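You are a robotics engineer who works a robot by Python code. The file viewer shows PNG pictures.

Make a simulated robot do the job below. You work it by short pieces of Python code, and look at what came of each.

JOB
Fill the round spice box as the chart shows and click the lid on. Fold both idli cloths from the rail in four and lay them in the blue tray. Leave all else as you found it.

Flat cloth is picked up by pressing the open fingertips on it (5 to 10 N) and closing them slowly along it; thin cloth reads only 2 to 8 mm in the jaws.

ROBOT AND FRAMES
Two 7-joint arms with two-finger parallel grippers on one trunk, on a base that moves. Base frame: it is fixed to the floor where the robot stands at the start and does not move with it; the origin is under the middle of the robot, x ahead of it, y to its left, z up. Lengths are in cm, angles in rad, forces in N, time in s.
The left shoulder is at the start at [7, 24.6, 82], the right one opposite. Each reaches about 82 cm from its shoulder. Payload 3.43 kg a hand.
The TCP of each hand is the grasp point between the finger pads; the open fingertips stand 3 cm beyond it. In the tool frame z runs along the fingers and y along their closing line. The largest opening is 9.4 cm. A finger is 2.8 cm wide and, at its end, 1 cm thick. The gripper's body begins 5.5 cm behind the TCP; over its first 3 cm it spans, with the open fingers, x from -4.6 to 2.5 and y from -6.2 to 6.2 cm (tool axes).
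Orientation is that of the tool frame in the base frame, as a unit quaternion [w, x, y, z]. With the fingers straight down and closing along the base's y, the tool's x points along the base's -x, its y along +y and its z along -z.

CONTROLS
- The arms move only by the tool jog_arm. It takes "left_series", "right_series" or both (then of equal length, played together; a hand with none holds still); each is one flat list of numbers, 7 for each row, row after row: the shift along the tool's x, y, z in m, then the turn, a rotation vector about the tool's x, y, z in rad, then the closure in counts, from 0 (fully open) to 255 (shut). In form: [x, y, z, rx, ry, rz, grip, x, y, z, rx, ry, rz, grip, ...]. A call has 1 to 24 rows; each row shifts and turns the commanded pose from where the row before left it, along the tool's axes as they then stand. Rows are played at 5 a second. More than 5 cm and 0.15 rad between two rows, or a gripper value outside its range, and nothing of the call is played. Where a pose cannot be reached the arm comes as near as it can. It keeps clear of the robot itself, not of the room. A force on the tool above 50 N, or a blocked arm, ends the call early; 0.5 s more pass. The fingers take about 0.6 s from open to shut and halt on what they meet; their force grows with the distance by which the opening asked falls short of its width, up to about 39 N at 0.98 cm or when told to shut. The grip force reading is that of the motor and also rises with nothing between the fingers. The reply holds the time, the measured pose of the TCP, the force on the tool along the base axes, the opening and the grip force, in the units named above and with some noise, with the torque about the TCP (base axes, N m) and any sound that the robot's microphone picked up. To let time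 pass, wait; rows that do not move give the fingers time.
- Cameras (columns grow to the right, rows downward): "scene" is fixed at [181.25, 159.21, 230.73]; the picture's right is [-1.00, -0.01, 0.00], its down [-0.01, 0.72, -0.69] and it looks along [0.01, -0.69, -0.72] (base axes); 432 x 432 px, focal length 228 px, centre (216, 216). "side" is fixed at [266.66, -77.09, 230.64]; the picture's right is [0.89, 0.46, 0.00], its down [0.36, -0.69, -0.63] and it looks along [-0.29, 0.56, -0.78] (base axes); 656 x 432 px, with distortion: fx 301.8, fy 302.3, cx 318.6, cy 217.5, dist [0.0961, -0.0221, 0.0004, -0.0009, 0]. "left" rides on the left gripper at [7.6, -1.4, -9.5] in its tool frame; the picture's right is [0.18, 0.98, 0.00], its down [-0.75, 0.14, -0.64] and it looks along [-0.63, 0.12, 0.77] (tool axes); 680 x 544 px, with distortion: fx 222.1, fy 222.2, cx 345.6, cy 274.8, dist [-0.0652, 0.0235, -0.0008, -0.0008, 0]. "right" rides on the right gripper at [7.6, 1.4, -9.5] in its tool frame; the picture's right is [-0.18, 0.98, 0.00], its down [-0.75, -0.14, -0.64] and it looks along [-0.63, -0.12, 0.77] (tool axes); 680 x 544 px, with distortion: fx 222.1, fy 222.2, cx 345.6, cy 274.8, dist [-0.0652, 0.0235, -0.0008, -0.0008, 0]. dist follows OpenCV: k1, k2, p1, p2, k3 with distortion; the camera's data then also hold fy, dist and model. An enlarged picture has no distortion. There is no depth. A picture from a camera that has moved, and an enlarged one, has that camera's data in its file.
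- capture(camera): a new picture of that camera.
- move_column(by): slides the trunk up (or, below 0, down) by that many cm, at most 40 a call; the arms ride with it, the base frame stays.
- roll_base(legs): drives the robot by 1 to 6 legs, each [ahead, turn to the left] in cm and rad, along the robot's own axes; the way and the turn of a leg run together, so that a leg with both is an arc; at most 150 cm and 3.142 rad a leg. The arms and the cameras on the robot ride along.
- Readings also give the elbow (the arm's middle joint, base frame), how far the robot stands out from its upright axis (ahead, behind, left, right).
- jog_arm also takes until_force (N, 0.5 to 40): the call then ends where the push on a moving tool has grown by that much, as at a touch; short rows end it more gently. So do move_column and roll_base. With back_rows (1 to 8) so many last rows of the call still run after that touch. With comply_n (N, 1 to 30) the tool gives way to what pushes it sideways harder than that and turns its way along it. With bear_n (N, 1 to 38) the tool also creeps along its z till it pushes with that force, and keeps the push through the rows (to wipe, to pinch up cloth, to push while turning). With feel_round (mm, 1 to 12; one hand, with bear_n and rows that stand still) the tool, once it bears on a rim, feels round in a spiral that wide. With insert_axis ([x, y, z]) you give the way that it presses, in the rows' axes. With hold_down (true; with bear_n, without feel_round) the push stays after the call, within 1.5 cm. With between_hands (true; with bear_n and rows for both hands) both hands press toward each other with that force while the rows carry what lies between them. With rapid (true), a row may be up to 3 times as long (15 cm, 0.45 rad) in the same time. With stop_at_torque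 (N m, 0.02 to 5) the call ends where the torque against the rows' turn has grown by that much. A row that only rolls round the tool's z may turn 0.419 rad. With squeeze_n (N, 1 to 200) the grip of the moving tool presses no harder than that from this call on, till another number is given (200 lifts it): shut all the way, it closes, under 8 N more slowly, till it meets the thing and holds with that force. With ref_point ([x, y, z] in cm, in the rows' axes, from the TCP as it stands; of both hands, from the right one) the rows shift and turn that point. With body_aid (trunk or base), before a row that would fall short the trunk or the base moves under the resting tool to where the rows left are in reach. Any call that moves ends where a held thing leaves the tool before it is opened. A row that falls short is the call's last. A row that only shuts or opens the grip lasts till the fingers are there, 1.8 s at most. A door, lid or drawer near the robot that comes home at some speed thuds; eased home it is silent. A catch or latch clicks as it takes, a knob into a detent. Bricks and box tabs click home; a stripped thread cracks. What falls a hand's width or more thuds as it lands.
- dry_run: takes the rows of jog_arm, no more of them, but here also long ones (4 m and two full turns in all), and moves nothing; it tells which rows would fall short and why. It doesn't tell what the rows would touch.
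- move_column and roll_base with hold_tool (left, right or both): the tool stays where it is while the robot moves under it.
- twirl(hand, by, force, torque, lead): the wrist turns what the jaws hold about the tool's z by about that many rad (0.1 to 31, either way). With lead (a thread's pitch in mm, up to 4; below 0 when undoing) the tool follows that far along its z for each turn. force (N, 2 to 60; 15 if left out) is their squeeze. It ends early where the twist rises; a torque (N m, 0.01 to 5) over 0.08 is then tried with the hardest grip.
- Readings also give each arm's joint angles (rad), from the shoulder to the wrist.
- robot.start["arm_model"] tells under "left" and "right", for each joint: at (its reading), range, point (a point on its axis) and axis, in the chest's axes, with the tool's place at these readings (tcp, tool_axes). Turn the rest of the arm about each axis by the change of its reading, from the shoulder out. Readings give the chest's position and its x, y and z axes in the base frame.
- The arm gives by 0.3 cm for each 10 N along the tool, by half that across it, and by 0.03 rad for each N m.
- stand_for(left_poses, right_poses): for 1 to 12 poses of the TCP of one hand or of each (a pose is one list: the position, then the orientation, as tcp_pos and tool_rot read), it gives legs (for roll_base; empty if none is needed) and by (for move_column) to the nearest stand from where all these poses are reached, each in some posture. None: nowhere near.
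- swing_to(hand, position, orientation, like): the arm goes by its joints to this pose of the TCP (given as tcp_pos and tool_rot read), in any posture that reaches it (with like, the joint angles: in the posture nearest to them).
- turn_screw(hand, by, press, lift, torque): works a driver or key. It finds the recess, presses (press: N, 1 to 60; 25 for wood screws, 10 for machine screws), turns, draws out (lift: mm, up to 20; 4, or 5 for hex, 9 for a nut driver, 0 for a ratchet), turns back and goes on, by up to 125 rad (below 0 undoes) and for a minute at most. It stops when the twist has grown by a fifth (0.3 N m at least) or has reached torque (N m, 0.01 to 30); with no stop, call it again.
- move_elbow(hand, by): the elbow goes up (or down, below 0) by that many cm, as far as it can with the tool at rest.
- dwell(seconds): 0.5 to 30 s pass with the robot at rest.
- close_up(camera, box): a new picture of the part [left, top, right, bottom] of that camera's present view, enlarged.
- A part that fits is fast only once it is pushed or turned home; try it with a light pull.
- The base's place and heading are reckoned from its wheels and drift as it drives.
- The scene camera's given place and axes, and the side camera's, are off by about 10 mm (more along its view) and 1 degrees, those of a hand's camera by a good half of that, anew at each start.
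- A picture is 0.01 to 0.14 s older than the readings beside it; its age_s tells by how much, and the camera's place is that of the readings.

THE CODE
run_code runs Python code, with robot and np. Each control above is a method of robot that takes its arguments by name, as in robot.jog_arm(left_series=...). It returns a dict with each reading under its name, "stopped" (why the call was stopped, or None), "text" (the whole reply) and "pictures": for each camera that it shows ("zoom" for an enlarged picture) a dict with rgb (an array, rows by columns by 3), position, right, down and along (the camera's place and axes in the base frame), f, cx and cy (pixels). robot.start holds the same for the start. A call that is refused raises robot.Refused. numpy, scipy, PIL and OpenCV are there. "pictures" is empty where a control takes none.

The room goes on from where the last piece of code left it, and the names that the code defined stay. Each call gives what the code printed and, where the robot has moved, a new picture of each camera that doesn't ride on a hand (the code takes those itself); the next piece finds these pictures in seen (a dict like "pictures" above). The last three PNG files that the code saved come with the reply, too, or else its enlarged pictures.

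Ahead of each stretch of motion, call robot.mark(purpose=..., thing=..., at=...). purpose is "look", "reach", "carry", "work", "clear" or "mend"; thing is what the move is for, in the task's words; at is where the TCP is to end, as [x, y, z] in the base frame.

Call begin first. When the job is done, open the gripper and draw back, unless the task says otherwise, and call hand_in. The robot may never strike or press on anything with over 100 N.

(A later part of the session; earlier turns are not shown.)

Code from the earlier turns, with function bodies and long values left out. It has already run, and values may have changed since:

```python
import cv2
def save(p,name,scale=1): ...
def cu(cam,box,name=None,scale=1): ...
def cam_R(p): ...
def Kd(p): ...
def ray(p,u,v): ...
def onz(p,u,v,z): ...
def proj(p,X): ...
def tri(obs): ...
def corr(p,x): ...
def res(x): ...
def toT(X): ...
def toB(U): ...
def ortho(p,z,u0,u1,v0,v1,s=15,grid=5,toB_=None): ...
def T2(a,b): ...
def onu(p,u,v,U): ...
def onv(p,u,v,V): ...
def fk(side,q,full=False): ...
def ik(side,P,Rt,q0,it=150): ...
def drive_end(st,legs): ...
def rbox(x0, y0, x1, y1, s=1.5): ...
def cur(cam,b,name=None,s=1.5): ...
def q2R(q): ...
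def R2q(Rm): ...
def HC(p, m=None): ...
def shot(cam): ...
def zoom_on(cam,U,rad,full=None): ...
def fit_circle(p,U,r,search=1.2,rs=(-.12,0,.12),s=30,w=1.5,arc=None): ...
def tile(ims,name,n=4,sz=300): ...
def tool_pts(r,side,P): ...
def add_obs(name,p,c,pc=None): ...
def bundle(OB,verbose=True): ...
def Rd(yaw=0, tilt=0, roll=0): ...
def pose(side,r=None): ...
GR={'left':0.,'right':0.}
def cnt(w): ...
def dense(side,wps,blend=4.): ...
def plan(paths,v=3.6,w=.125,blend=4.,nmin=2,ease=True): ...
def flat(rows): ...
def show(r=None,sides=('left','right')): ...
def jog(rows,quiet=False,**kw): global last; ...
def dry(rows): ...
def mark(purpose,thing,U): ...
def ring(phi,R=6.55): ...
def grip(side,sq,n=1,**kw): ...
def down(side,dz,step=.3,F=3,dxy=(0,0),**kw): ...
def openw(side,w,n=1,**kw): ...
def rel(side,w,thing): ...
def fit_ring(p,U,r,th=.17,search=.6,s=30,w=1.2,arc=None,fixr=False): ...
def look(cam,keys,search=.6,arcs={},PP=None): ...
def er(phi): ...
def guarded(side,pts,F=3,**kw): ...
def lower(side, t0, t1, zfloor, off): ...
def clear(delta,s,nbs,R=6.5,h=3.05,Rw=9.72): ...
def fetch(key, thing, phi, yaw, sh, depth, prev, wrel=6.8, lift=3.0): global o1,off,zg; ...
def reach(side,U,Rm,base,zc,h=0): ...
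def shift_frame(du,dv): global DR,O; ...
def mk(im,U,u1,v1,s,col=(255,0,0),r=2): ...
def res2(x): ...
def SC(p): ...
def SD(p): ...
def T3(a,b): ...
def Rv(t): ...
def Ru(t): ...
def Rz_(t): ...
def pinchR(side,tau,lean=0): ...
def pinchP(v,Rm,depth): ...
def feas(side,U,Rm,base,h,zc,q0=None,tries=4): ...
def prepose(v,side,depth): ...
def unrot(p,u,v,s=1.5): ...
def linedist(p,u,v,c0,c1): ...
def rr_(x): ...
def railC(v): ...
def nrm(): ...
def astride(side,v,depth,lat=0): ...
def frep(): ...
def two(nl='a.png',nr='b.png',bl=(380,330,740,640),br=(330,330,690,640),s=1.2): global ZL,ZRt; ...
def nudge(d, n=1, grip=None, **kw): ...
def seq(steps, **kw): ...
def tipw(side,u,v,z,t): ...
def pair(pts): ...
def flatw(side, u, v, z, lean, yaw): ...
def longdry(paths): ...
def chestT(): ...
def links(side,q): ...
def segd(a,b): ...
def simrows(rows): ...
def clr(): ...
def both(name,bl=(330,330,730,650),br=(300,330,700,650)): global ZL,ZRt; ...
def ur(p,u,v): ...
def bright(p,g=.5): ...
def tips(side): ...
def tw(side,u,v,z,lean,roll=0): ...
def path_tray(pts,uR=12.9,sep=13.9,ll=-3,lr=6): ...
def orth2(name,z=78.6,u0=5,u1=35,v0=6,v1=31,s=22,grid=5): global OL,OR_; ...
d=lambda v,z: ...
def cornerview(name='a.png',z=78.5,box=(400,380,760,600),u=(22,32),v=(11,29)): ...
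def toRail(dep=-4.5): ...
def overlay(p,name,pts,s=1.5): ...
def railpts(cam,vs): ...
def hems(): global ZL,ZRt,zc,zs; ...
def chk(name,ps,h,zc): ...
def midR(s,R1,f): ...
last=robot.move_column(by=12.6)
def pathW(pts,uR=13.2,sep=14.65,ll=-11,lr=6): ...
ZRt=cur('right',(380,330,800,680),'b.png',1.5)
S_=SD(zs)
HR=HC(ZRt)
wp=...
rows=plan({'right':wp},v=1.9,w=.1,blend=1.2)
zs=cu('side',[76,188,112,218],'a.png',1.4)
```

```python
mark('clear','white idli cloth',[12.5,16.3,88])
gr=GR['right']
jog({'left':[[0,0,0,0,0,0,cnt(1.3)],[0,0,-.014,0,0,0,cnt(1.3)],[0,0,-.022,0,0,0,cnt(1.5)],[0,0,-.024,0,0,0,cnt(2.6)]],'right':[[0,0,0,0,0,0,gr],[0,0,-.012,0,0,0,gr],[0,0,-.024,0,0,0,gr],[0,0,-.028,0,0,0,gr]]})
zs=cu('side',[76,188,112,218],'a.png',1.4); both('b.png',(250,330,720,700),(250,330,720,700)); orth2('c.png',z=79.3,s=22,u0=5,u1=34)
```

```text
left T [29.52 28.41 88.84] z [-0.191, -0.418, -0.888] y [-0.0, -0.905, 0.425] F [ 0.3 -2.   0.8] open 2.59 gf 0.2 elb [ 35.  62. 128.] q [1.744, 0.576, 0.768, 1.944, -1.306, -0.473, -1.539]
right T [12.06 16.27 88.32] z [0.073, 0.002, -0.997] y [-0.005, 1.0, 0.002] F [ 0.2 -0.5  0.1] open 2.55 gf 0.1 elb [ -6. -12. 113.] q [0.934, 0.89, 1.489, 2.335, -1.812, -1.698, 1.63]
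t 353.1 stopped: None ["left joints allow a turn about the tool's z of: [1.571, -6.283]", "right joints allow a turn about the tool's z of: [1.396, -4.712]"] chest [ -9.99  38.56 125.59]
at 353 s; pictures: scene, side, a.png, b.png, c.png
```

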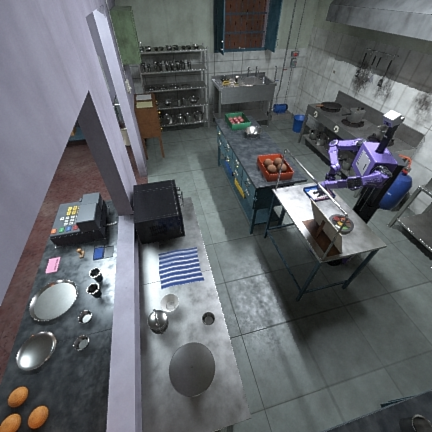

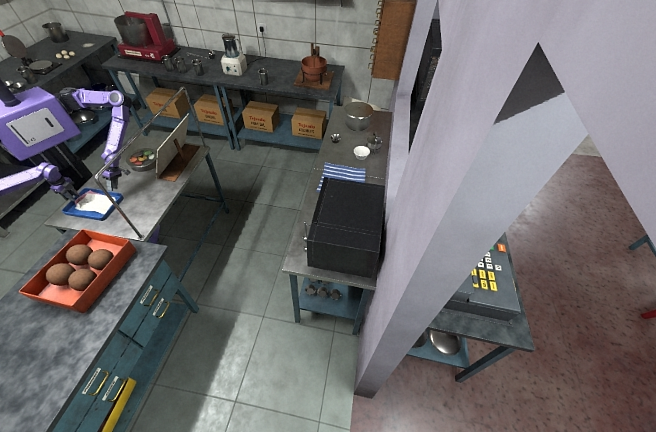

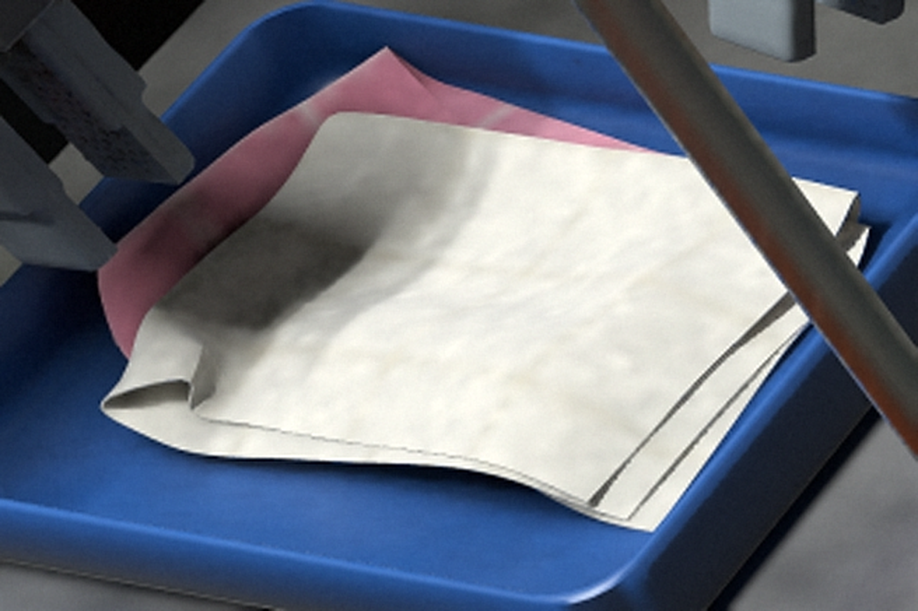

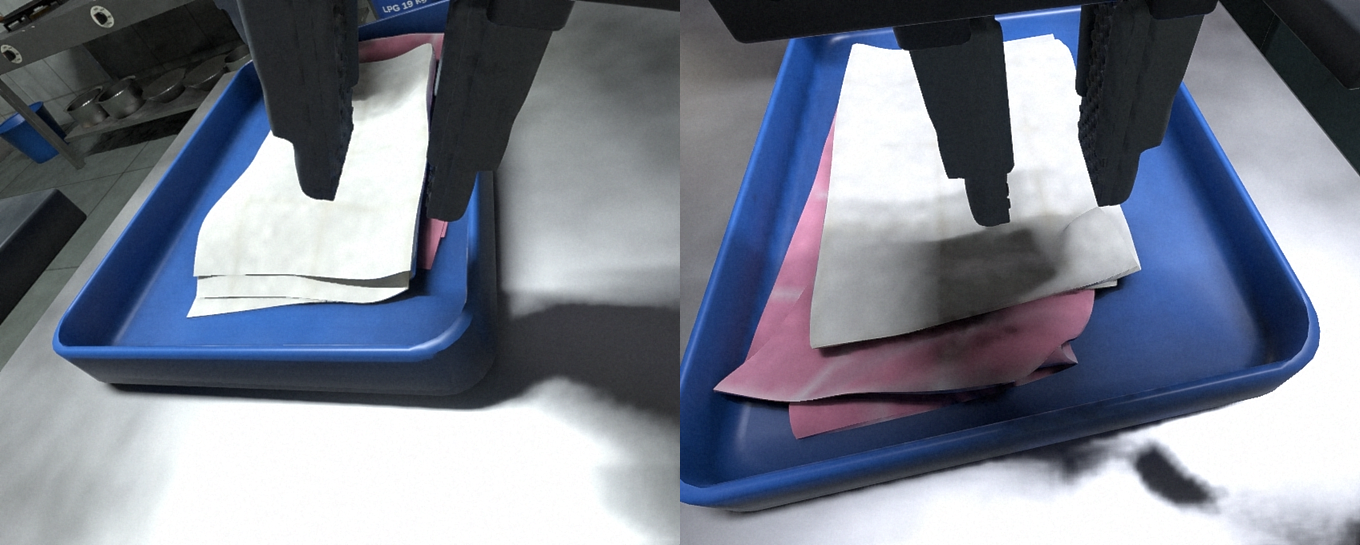

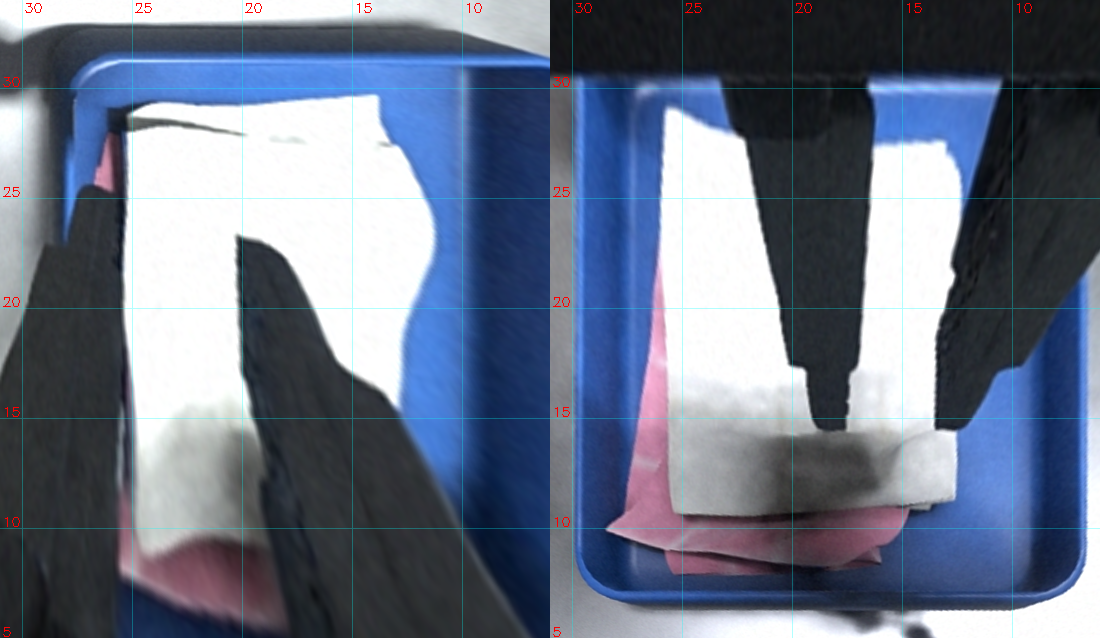

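```python
mark('clear','idli cloths',tw('left',28,42,102,5,0)[0])
PP={'left':[(*tw('left',29,31,94,-6,-15),6),(*tw('left',28,42,102,5,0),9.4)],'right':[(*tw('right',15,14,93,6,0),6),(*tw('right',21,7,101,10,0),9.4)]}
rows=plan(PP,v=3.2,w=.1,blend=4); dry(rows); print(min(simrows(rows))); jog(rows)
zs=cu('side',[66,180,126,228],'a.png',1.4)
zb=cu('side',[120,135,190,190],'b.png',1.4)
zc=cu('scene',[270,150,390,270],'c.png',2)
```

```text
9 rows: every row is in reach
(np.float64(14.6), 4, 4)
left T [ 27.78  42.03 104.97] z [0.088, -0.005, -0.996] y [-0.004, -1.0, 0.004] F [ 0.1  0.1 -0.7] open 9.21 gf 0.0 elb [ 26.  69. 143.] q [2.574, 0.716, 0.548, 2.489, -1.066, -1.084, -1.105]
right T [ 20.55   6.96 103.9 ] z [0.173, 0.001, -0.985] y [0.002, 1.0, 0.002] F [-0.4 -0.8 -0.1] open 9.18 gf 0.1 elb [ -8. -15. 121.] q [1.258, 1.073, 1.791, 2.3, -1.272, -1.819, 1.379]
t 355.4 stopped: None ["left joints allow a turn about the tool's z of: [2.094, -5.585]", "right joints allow a turn about the tool's z of: [1.571, -4.538]"] chest [-10.    38.58 125.6 ]
at 355 s; pictures: scene, side, a.png, b.png, c.png
```

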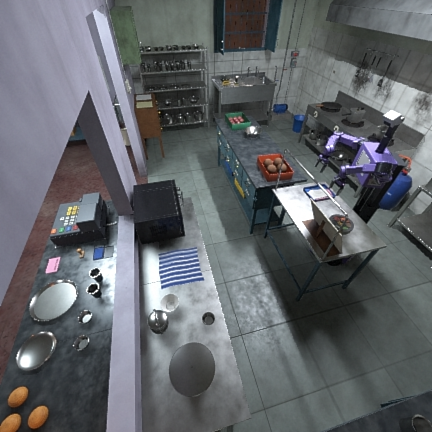

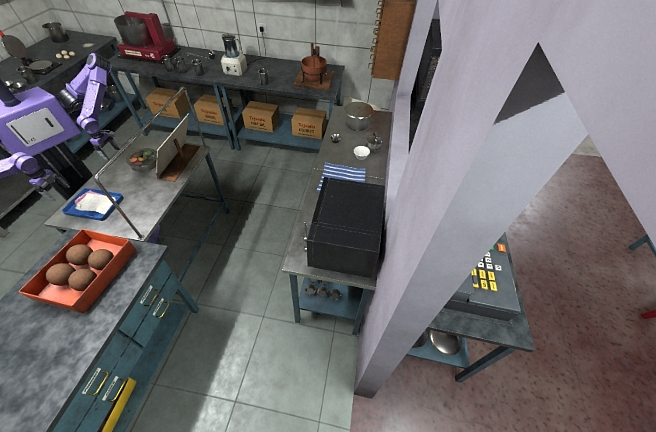

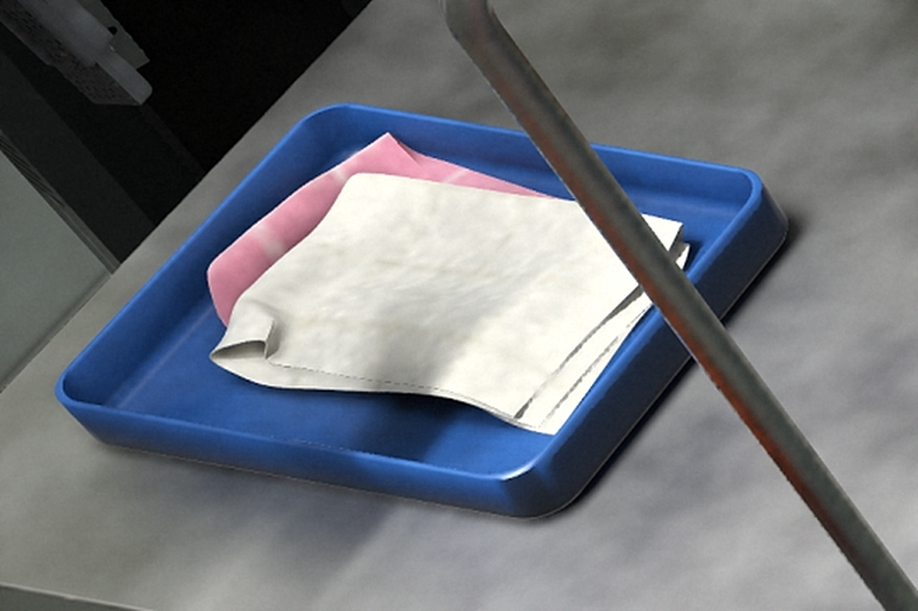

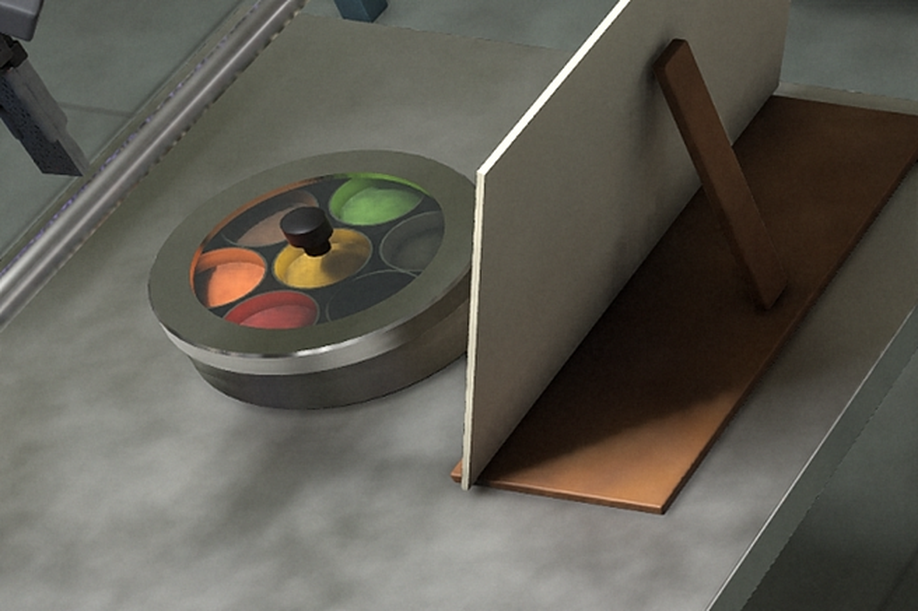

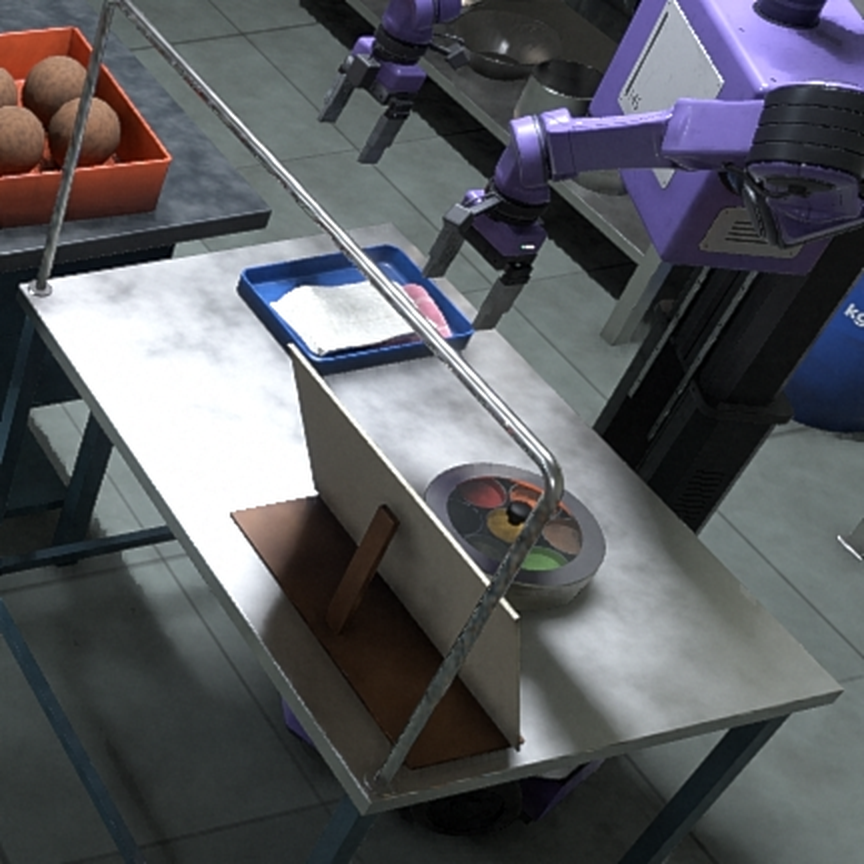

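```python
ims=[]
for cam in('side','scene'):
    a=robot.start['pictures'][cam]['rgb']; b=shot(cam)['rgb']
    d=np.abs(cv2.GaussianBlur(a,(3,3),0).astype(int)-cv2.GaussianBlur(b,(3,3),0).astype(int)).max(2)
    ims.append(np.vstack([a,np.clip(b*.45+np.stack([d*3,d*0,d*0],2),0,255).astype(np.uint8)]))
save(np.hstack(ims),'a.png',1.3)
zl=zoom_on('left',np.array([19,19,79.5]),16); zl['cam']='left'; zr=zoom_on('right',np.array([19,19,79.5]),16); zr['cam']='right'
save(np.hstack([ortho(HC(zl),79.6,4,35,5,32,20,5),ortho(HC(zr),79.6,4,35,5,32,20,5),ortho(SD(zs),79.6,4,35,5,32,20,5)]),'b.png')
```

```text
at 355 s; pictures: a.png, b.png
```

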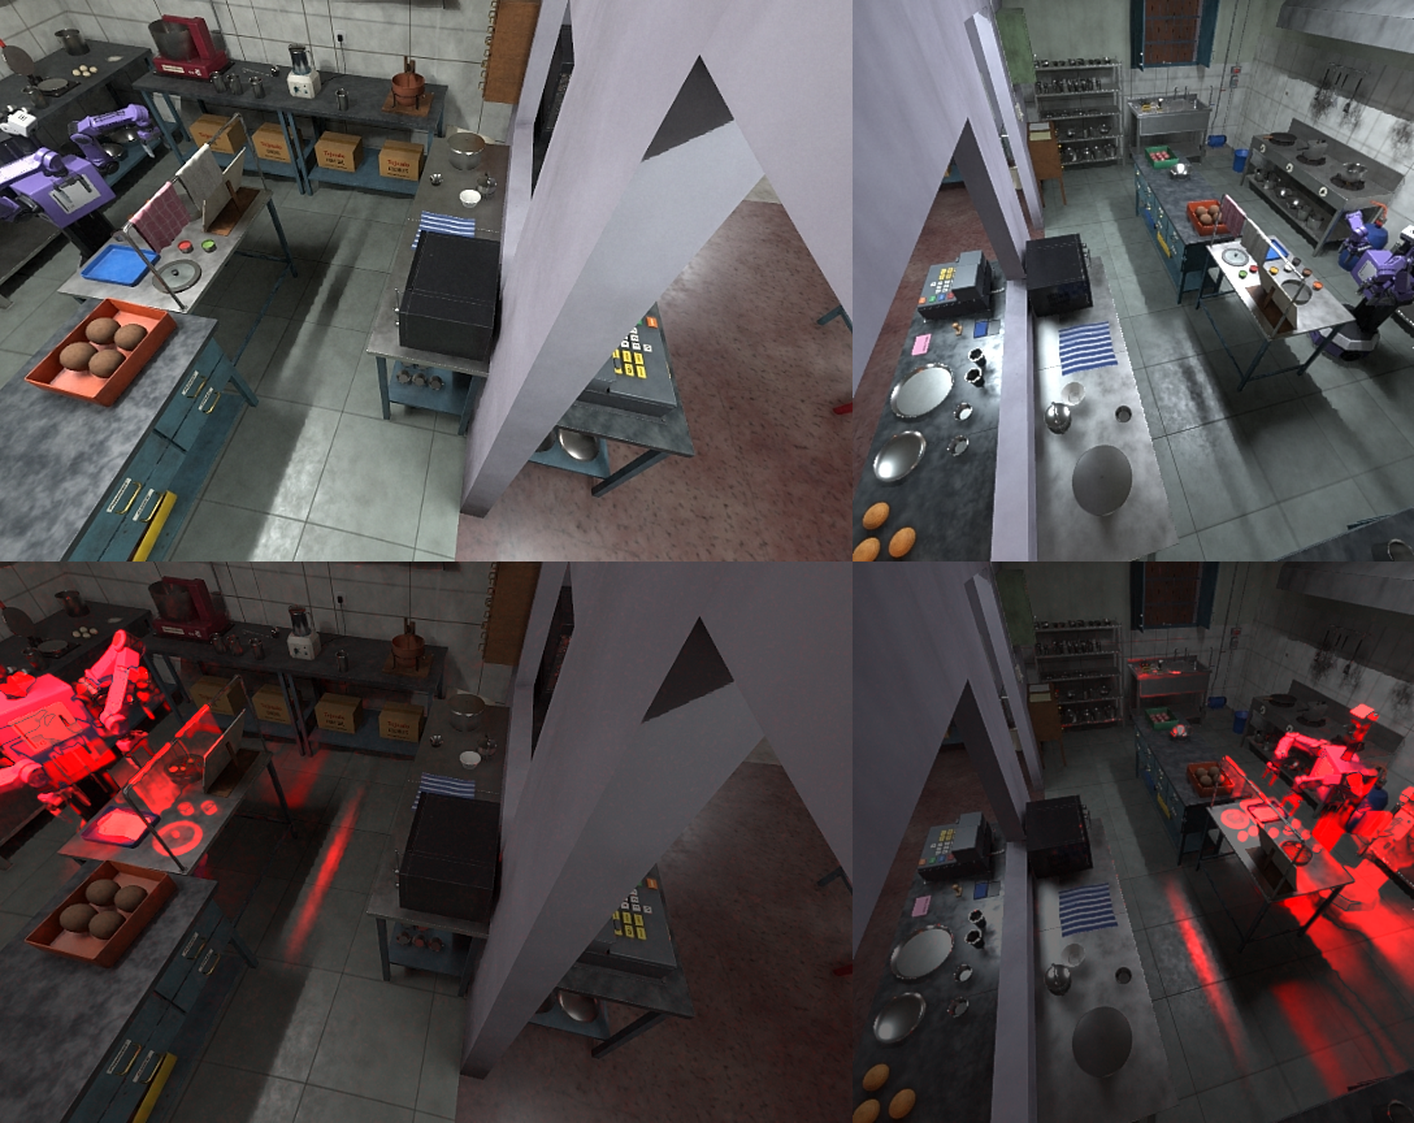

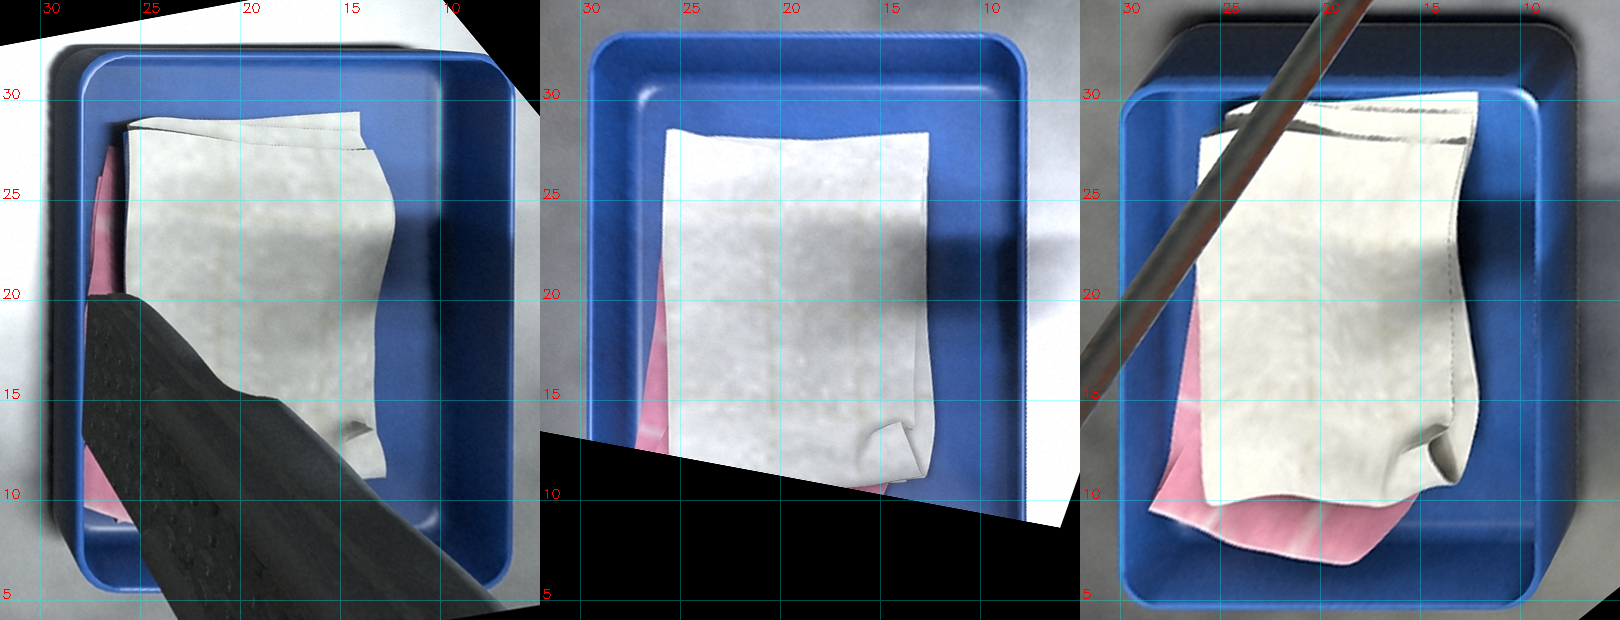

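Request:
hand_in()

```text
Handed in.
```

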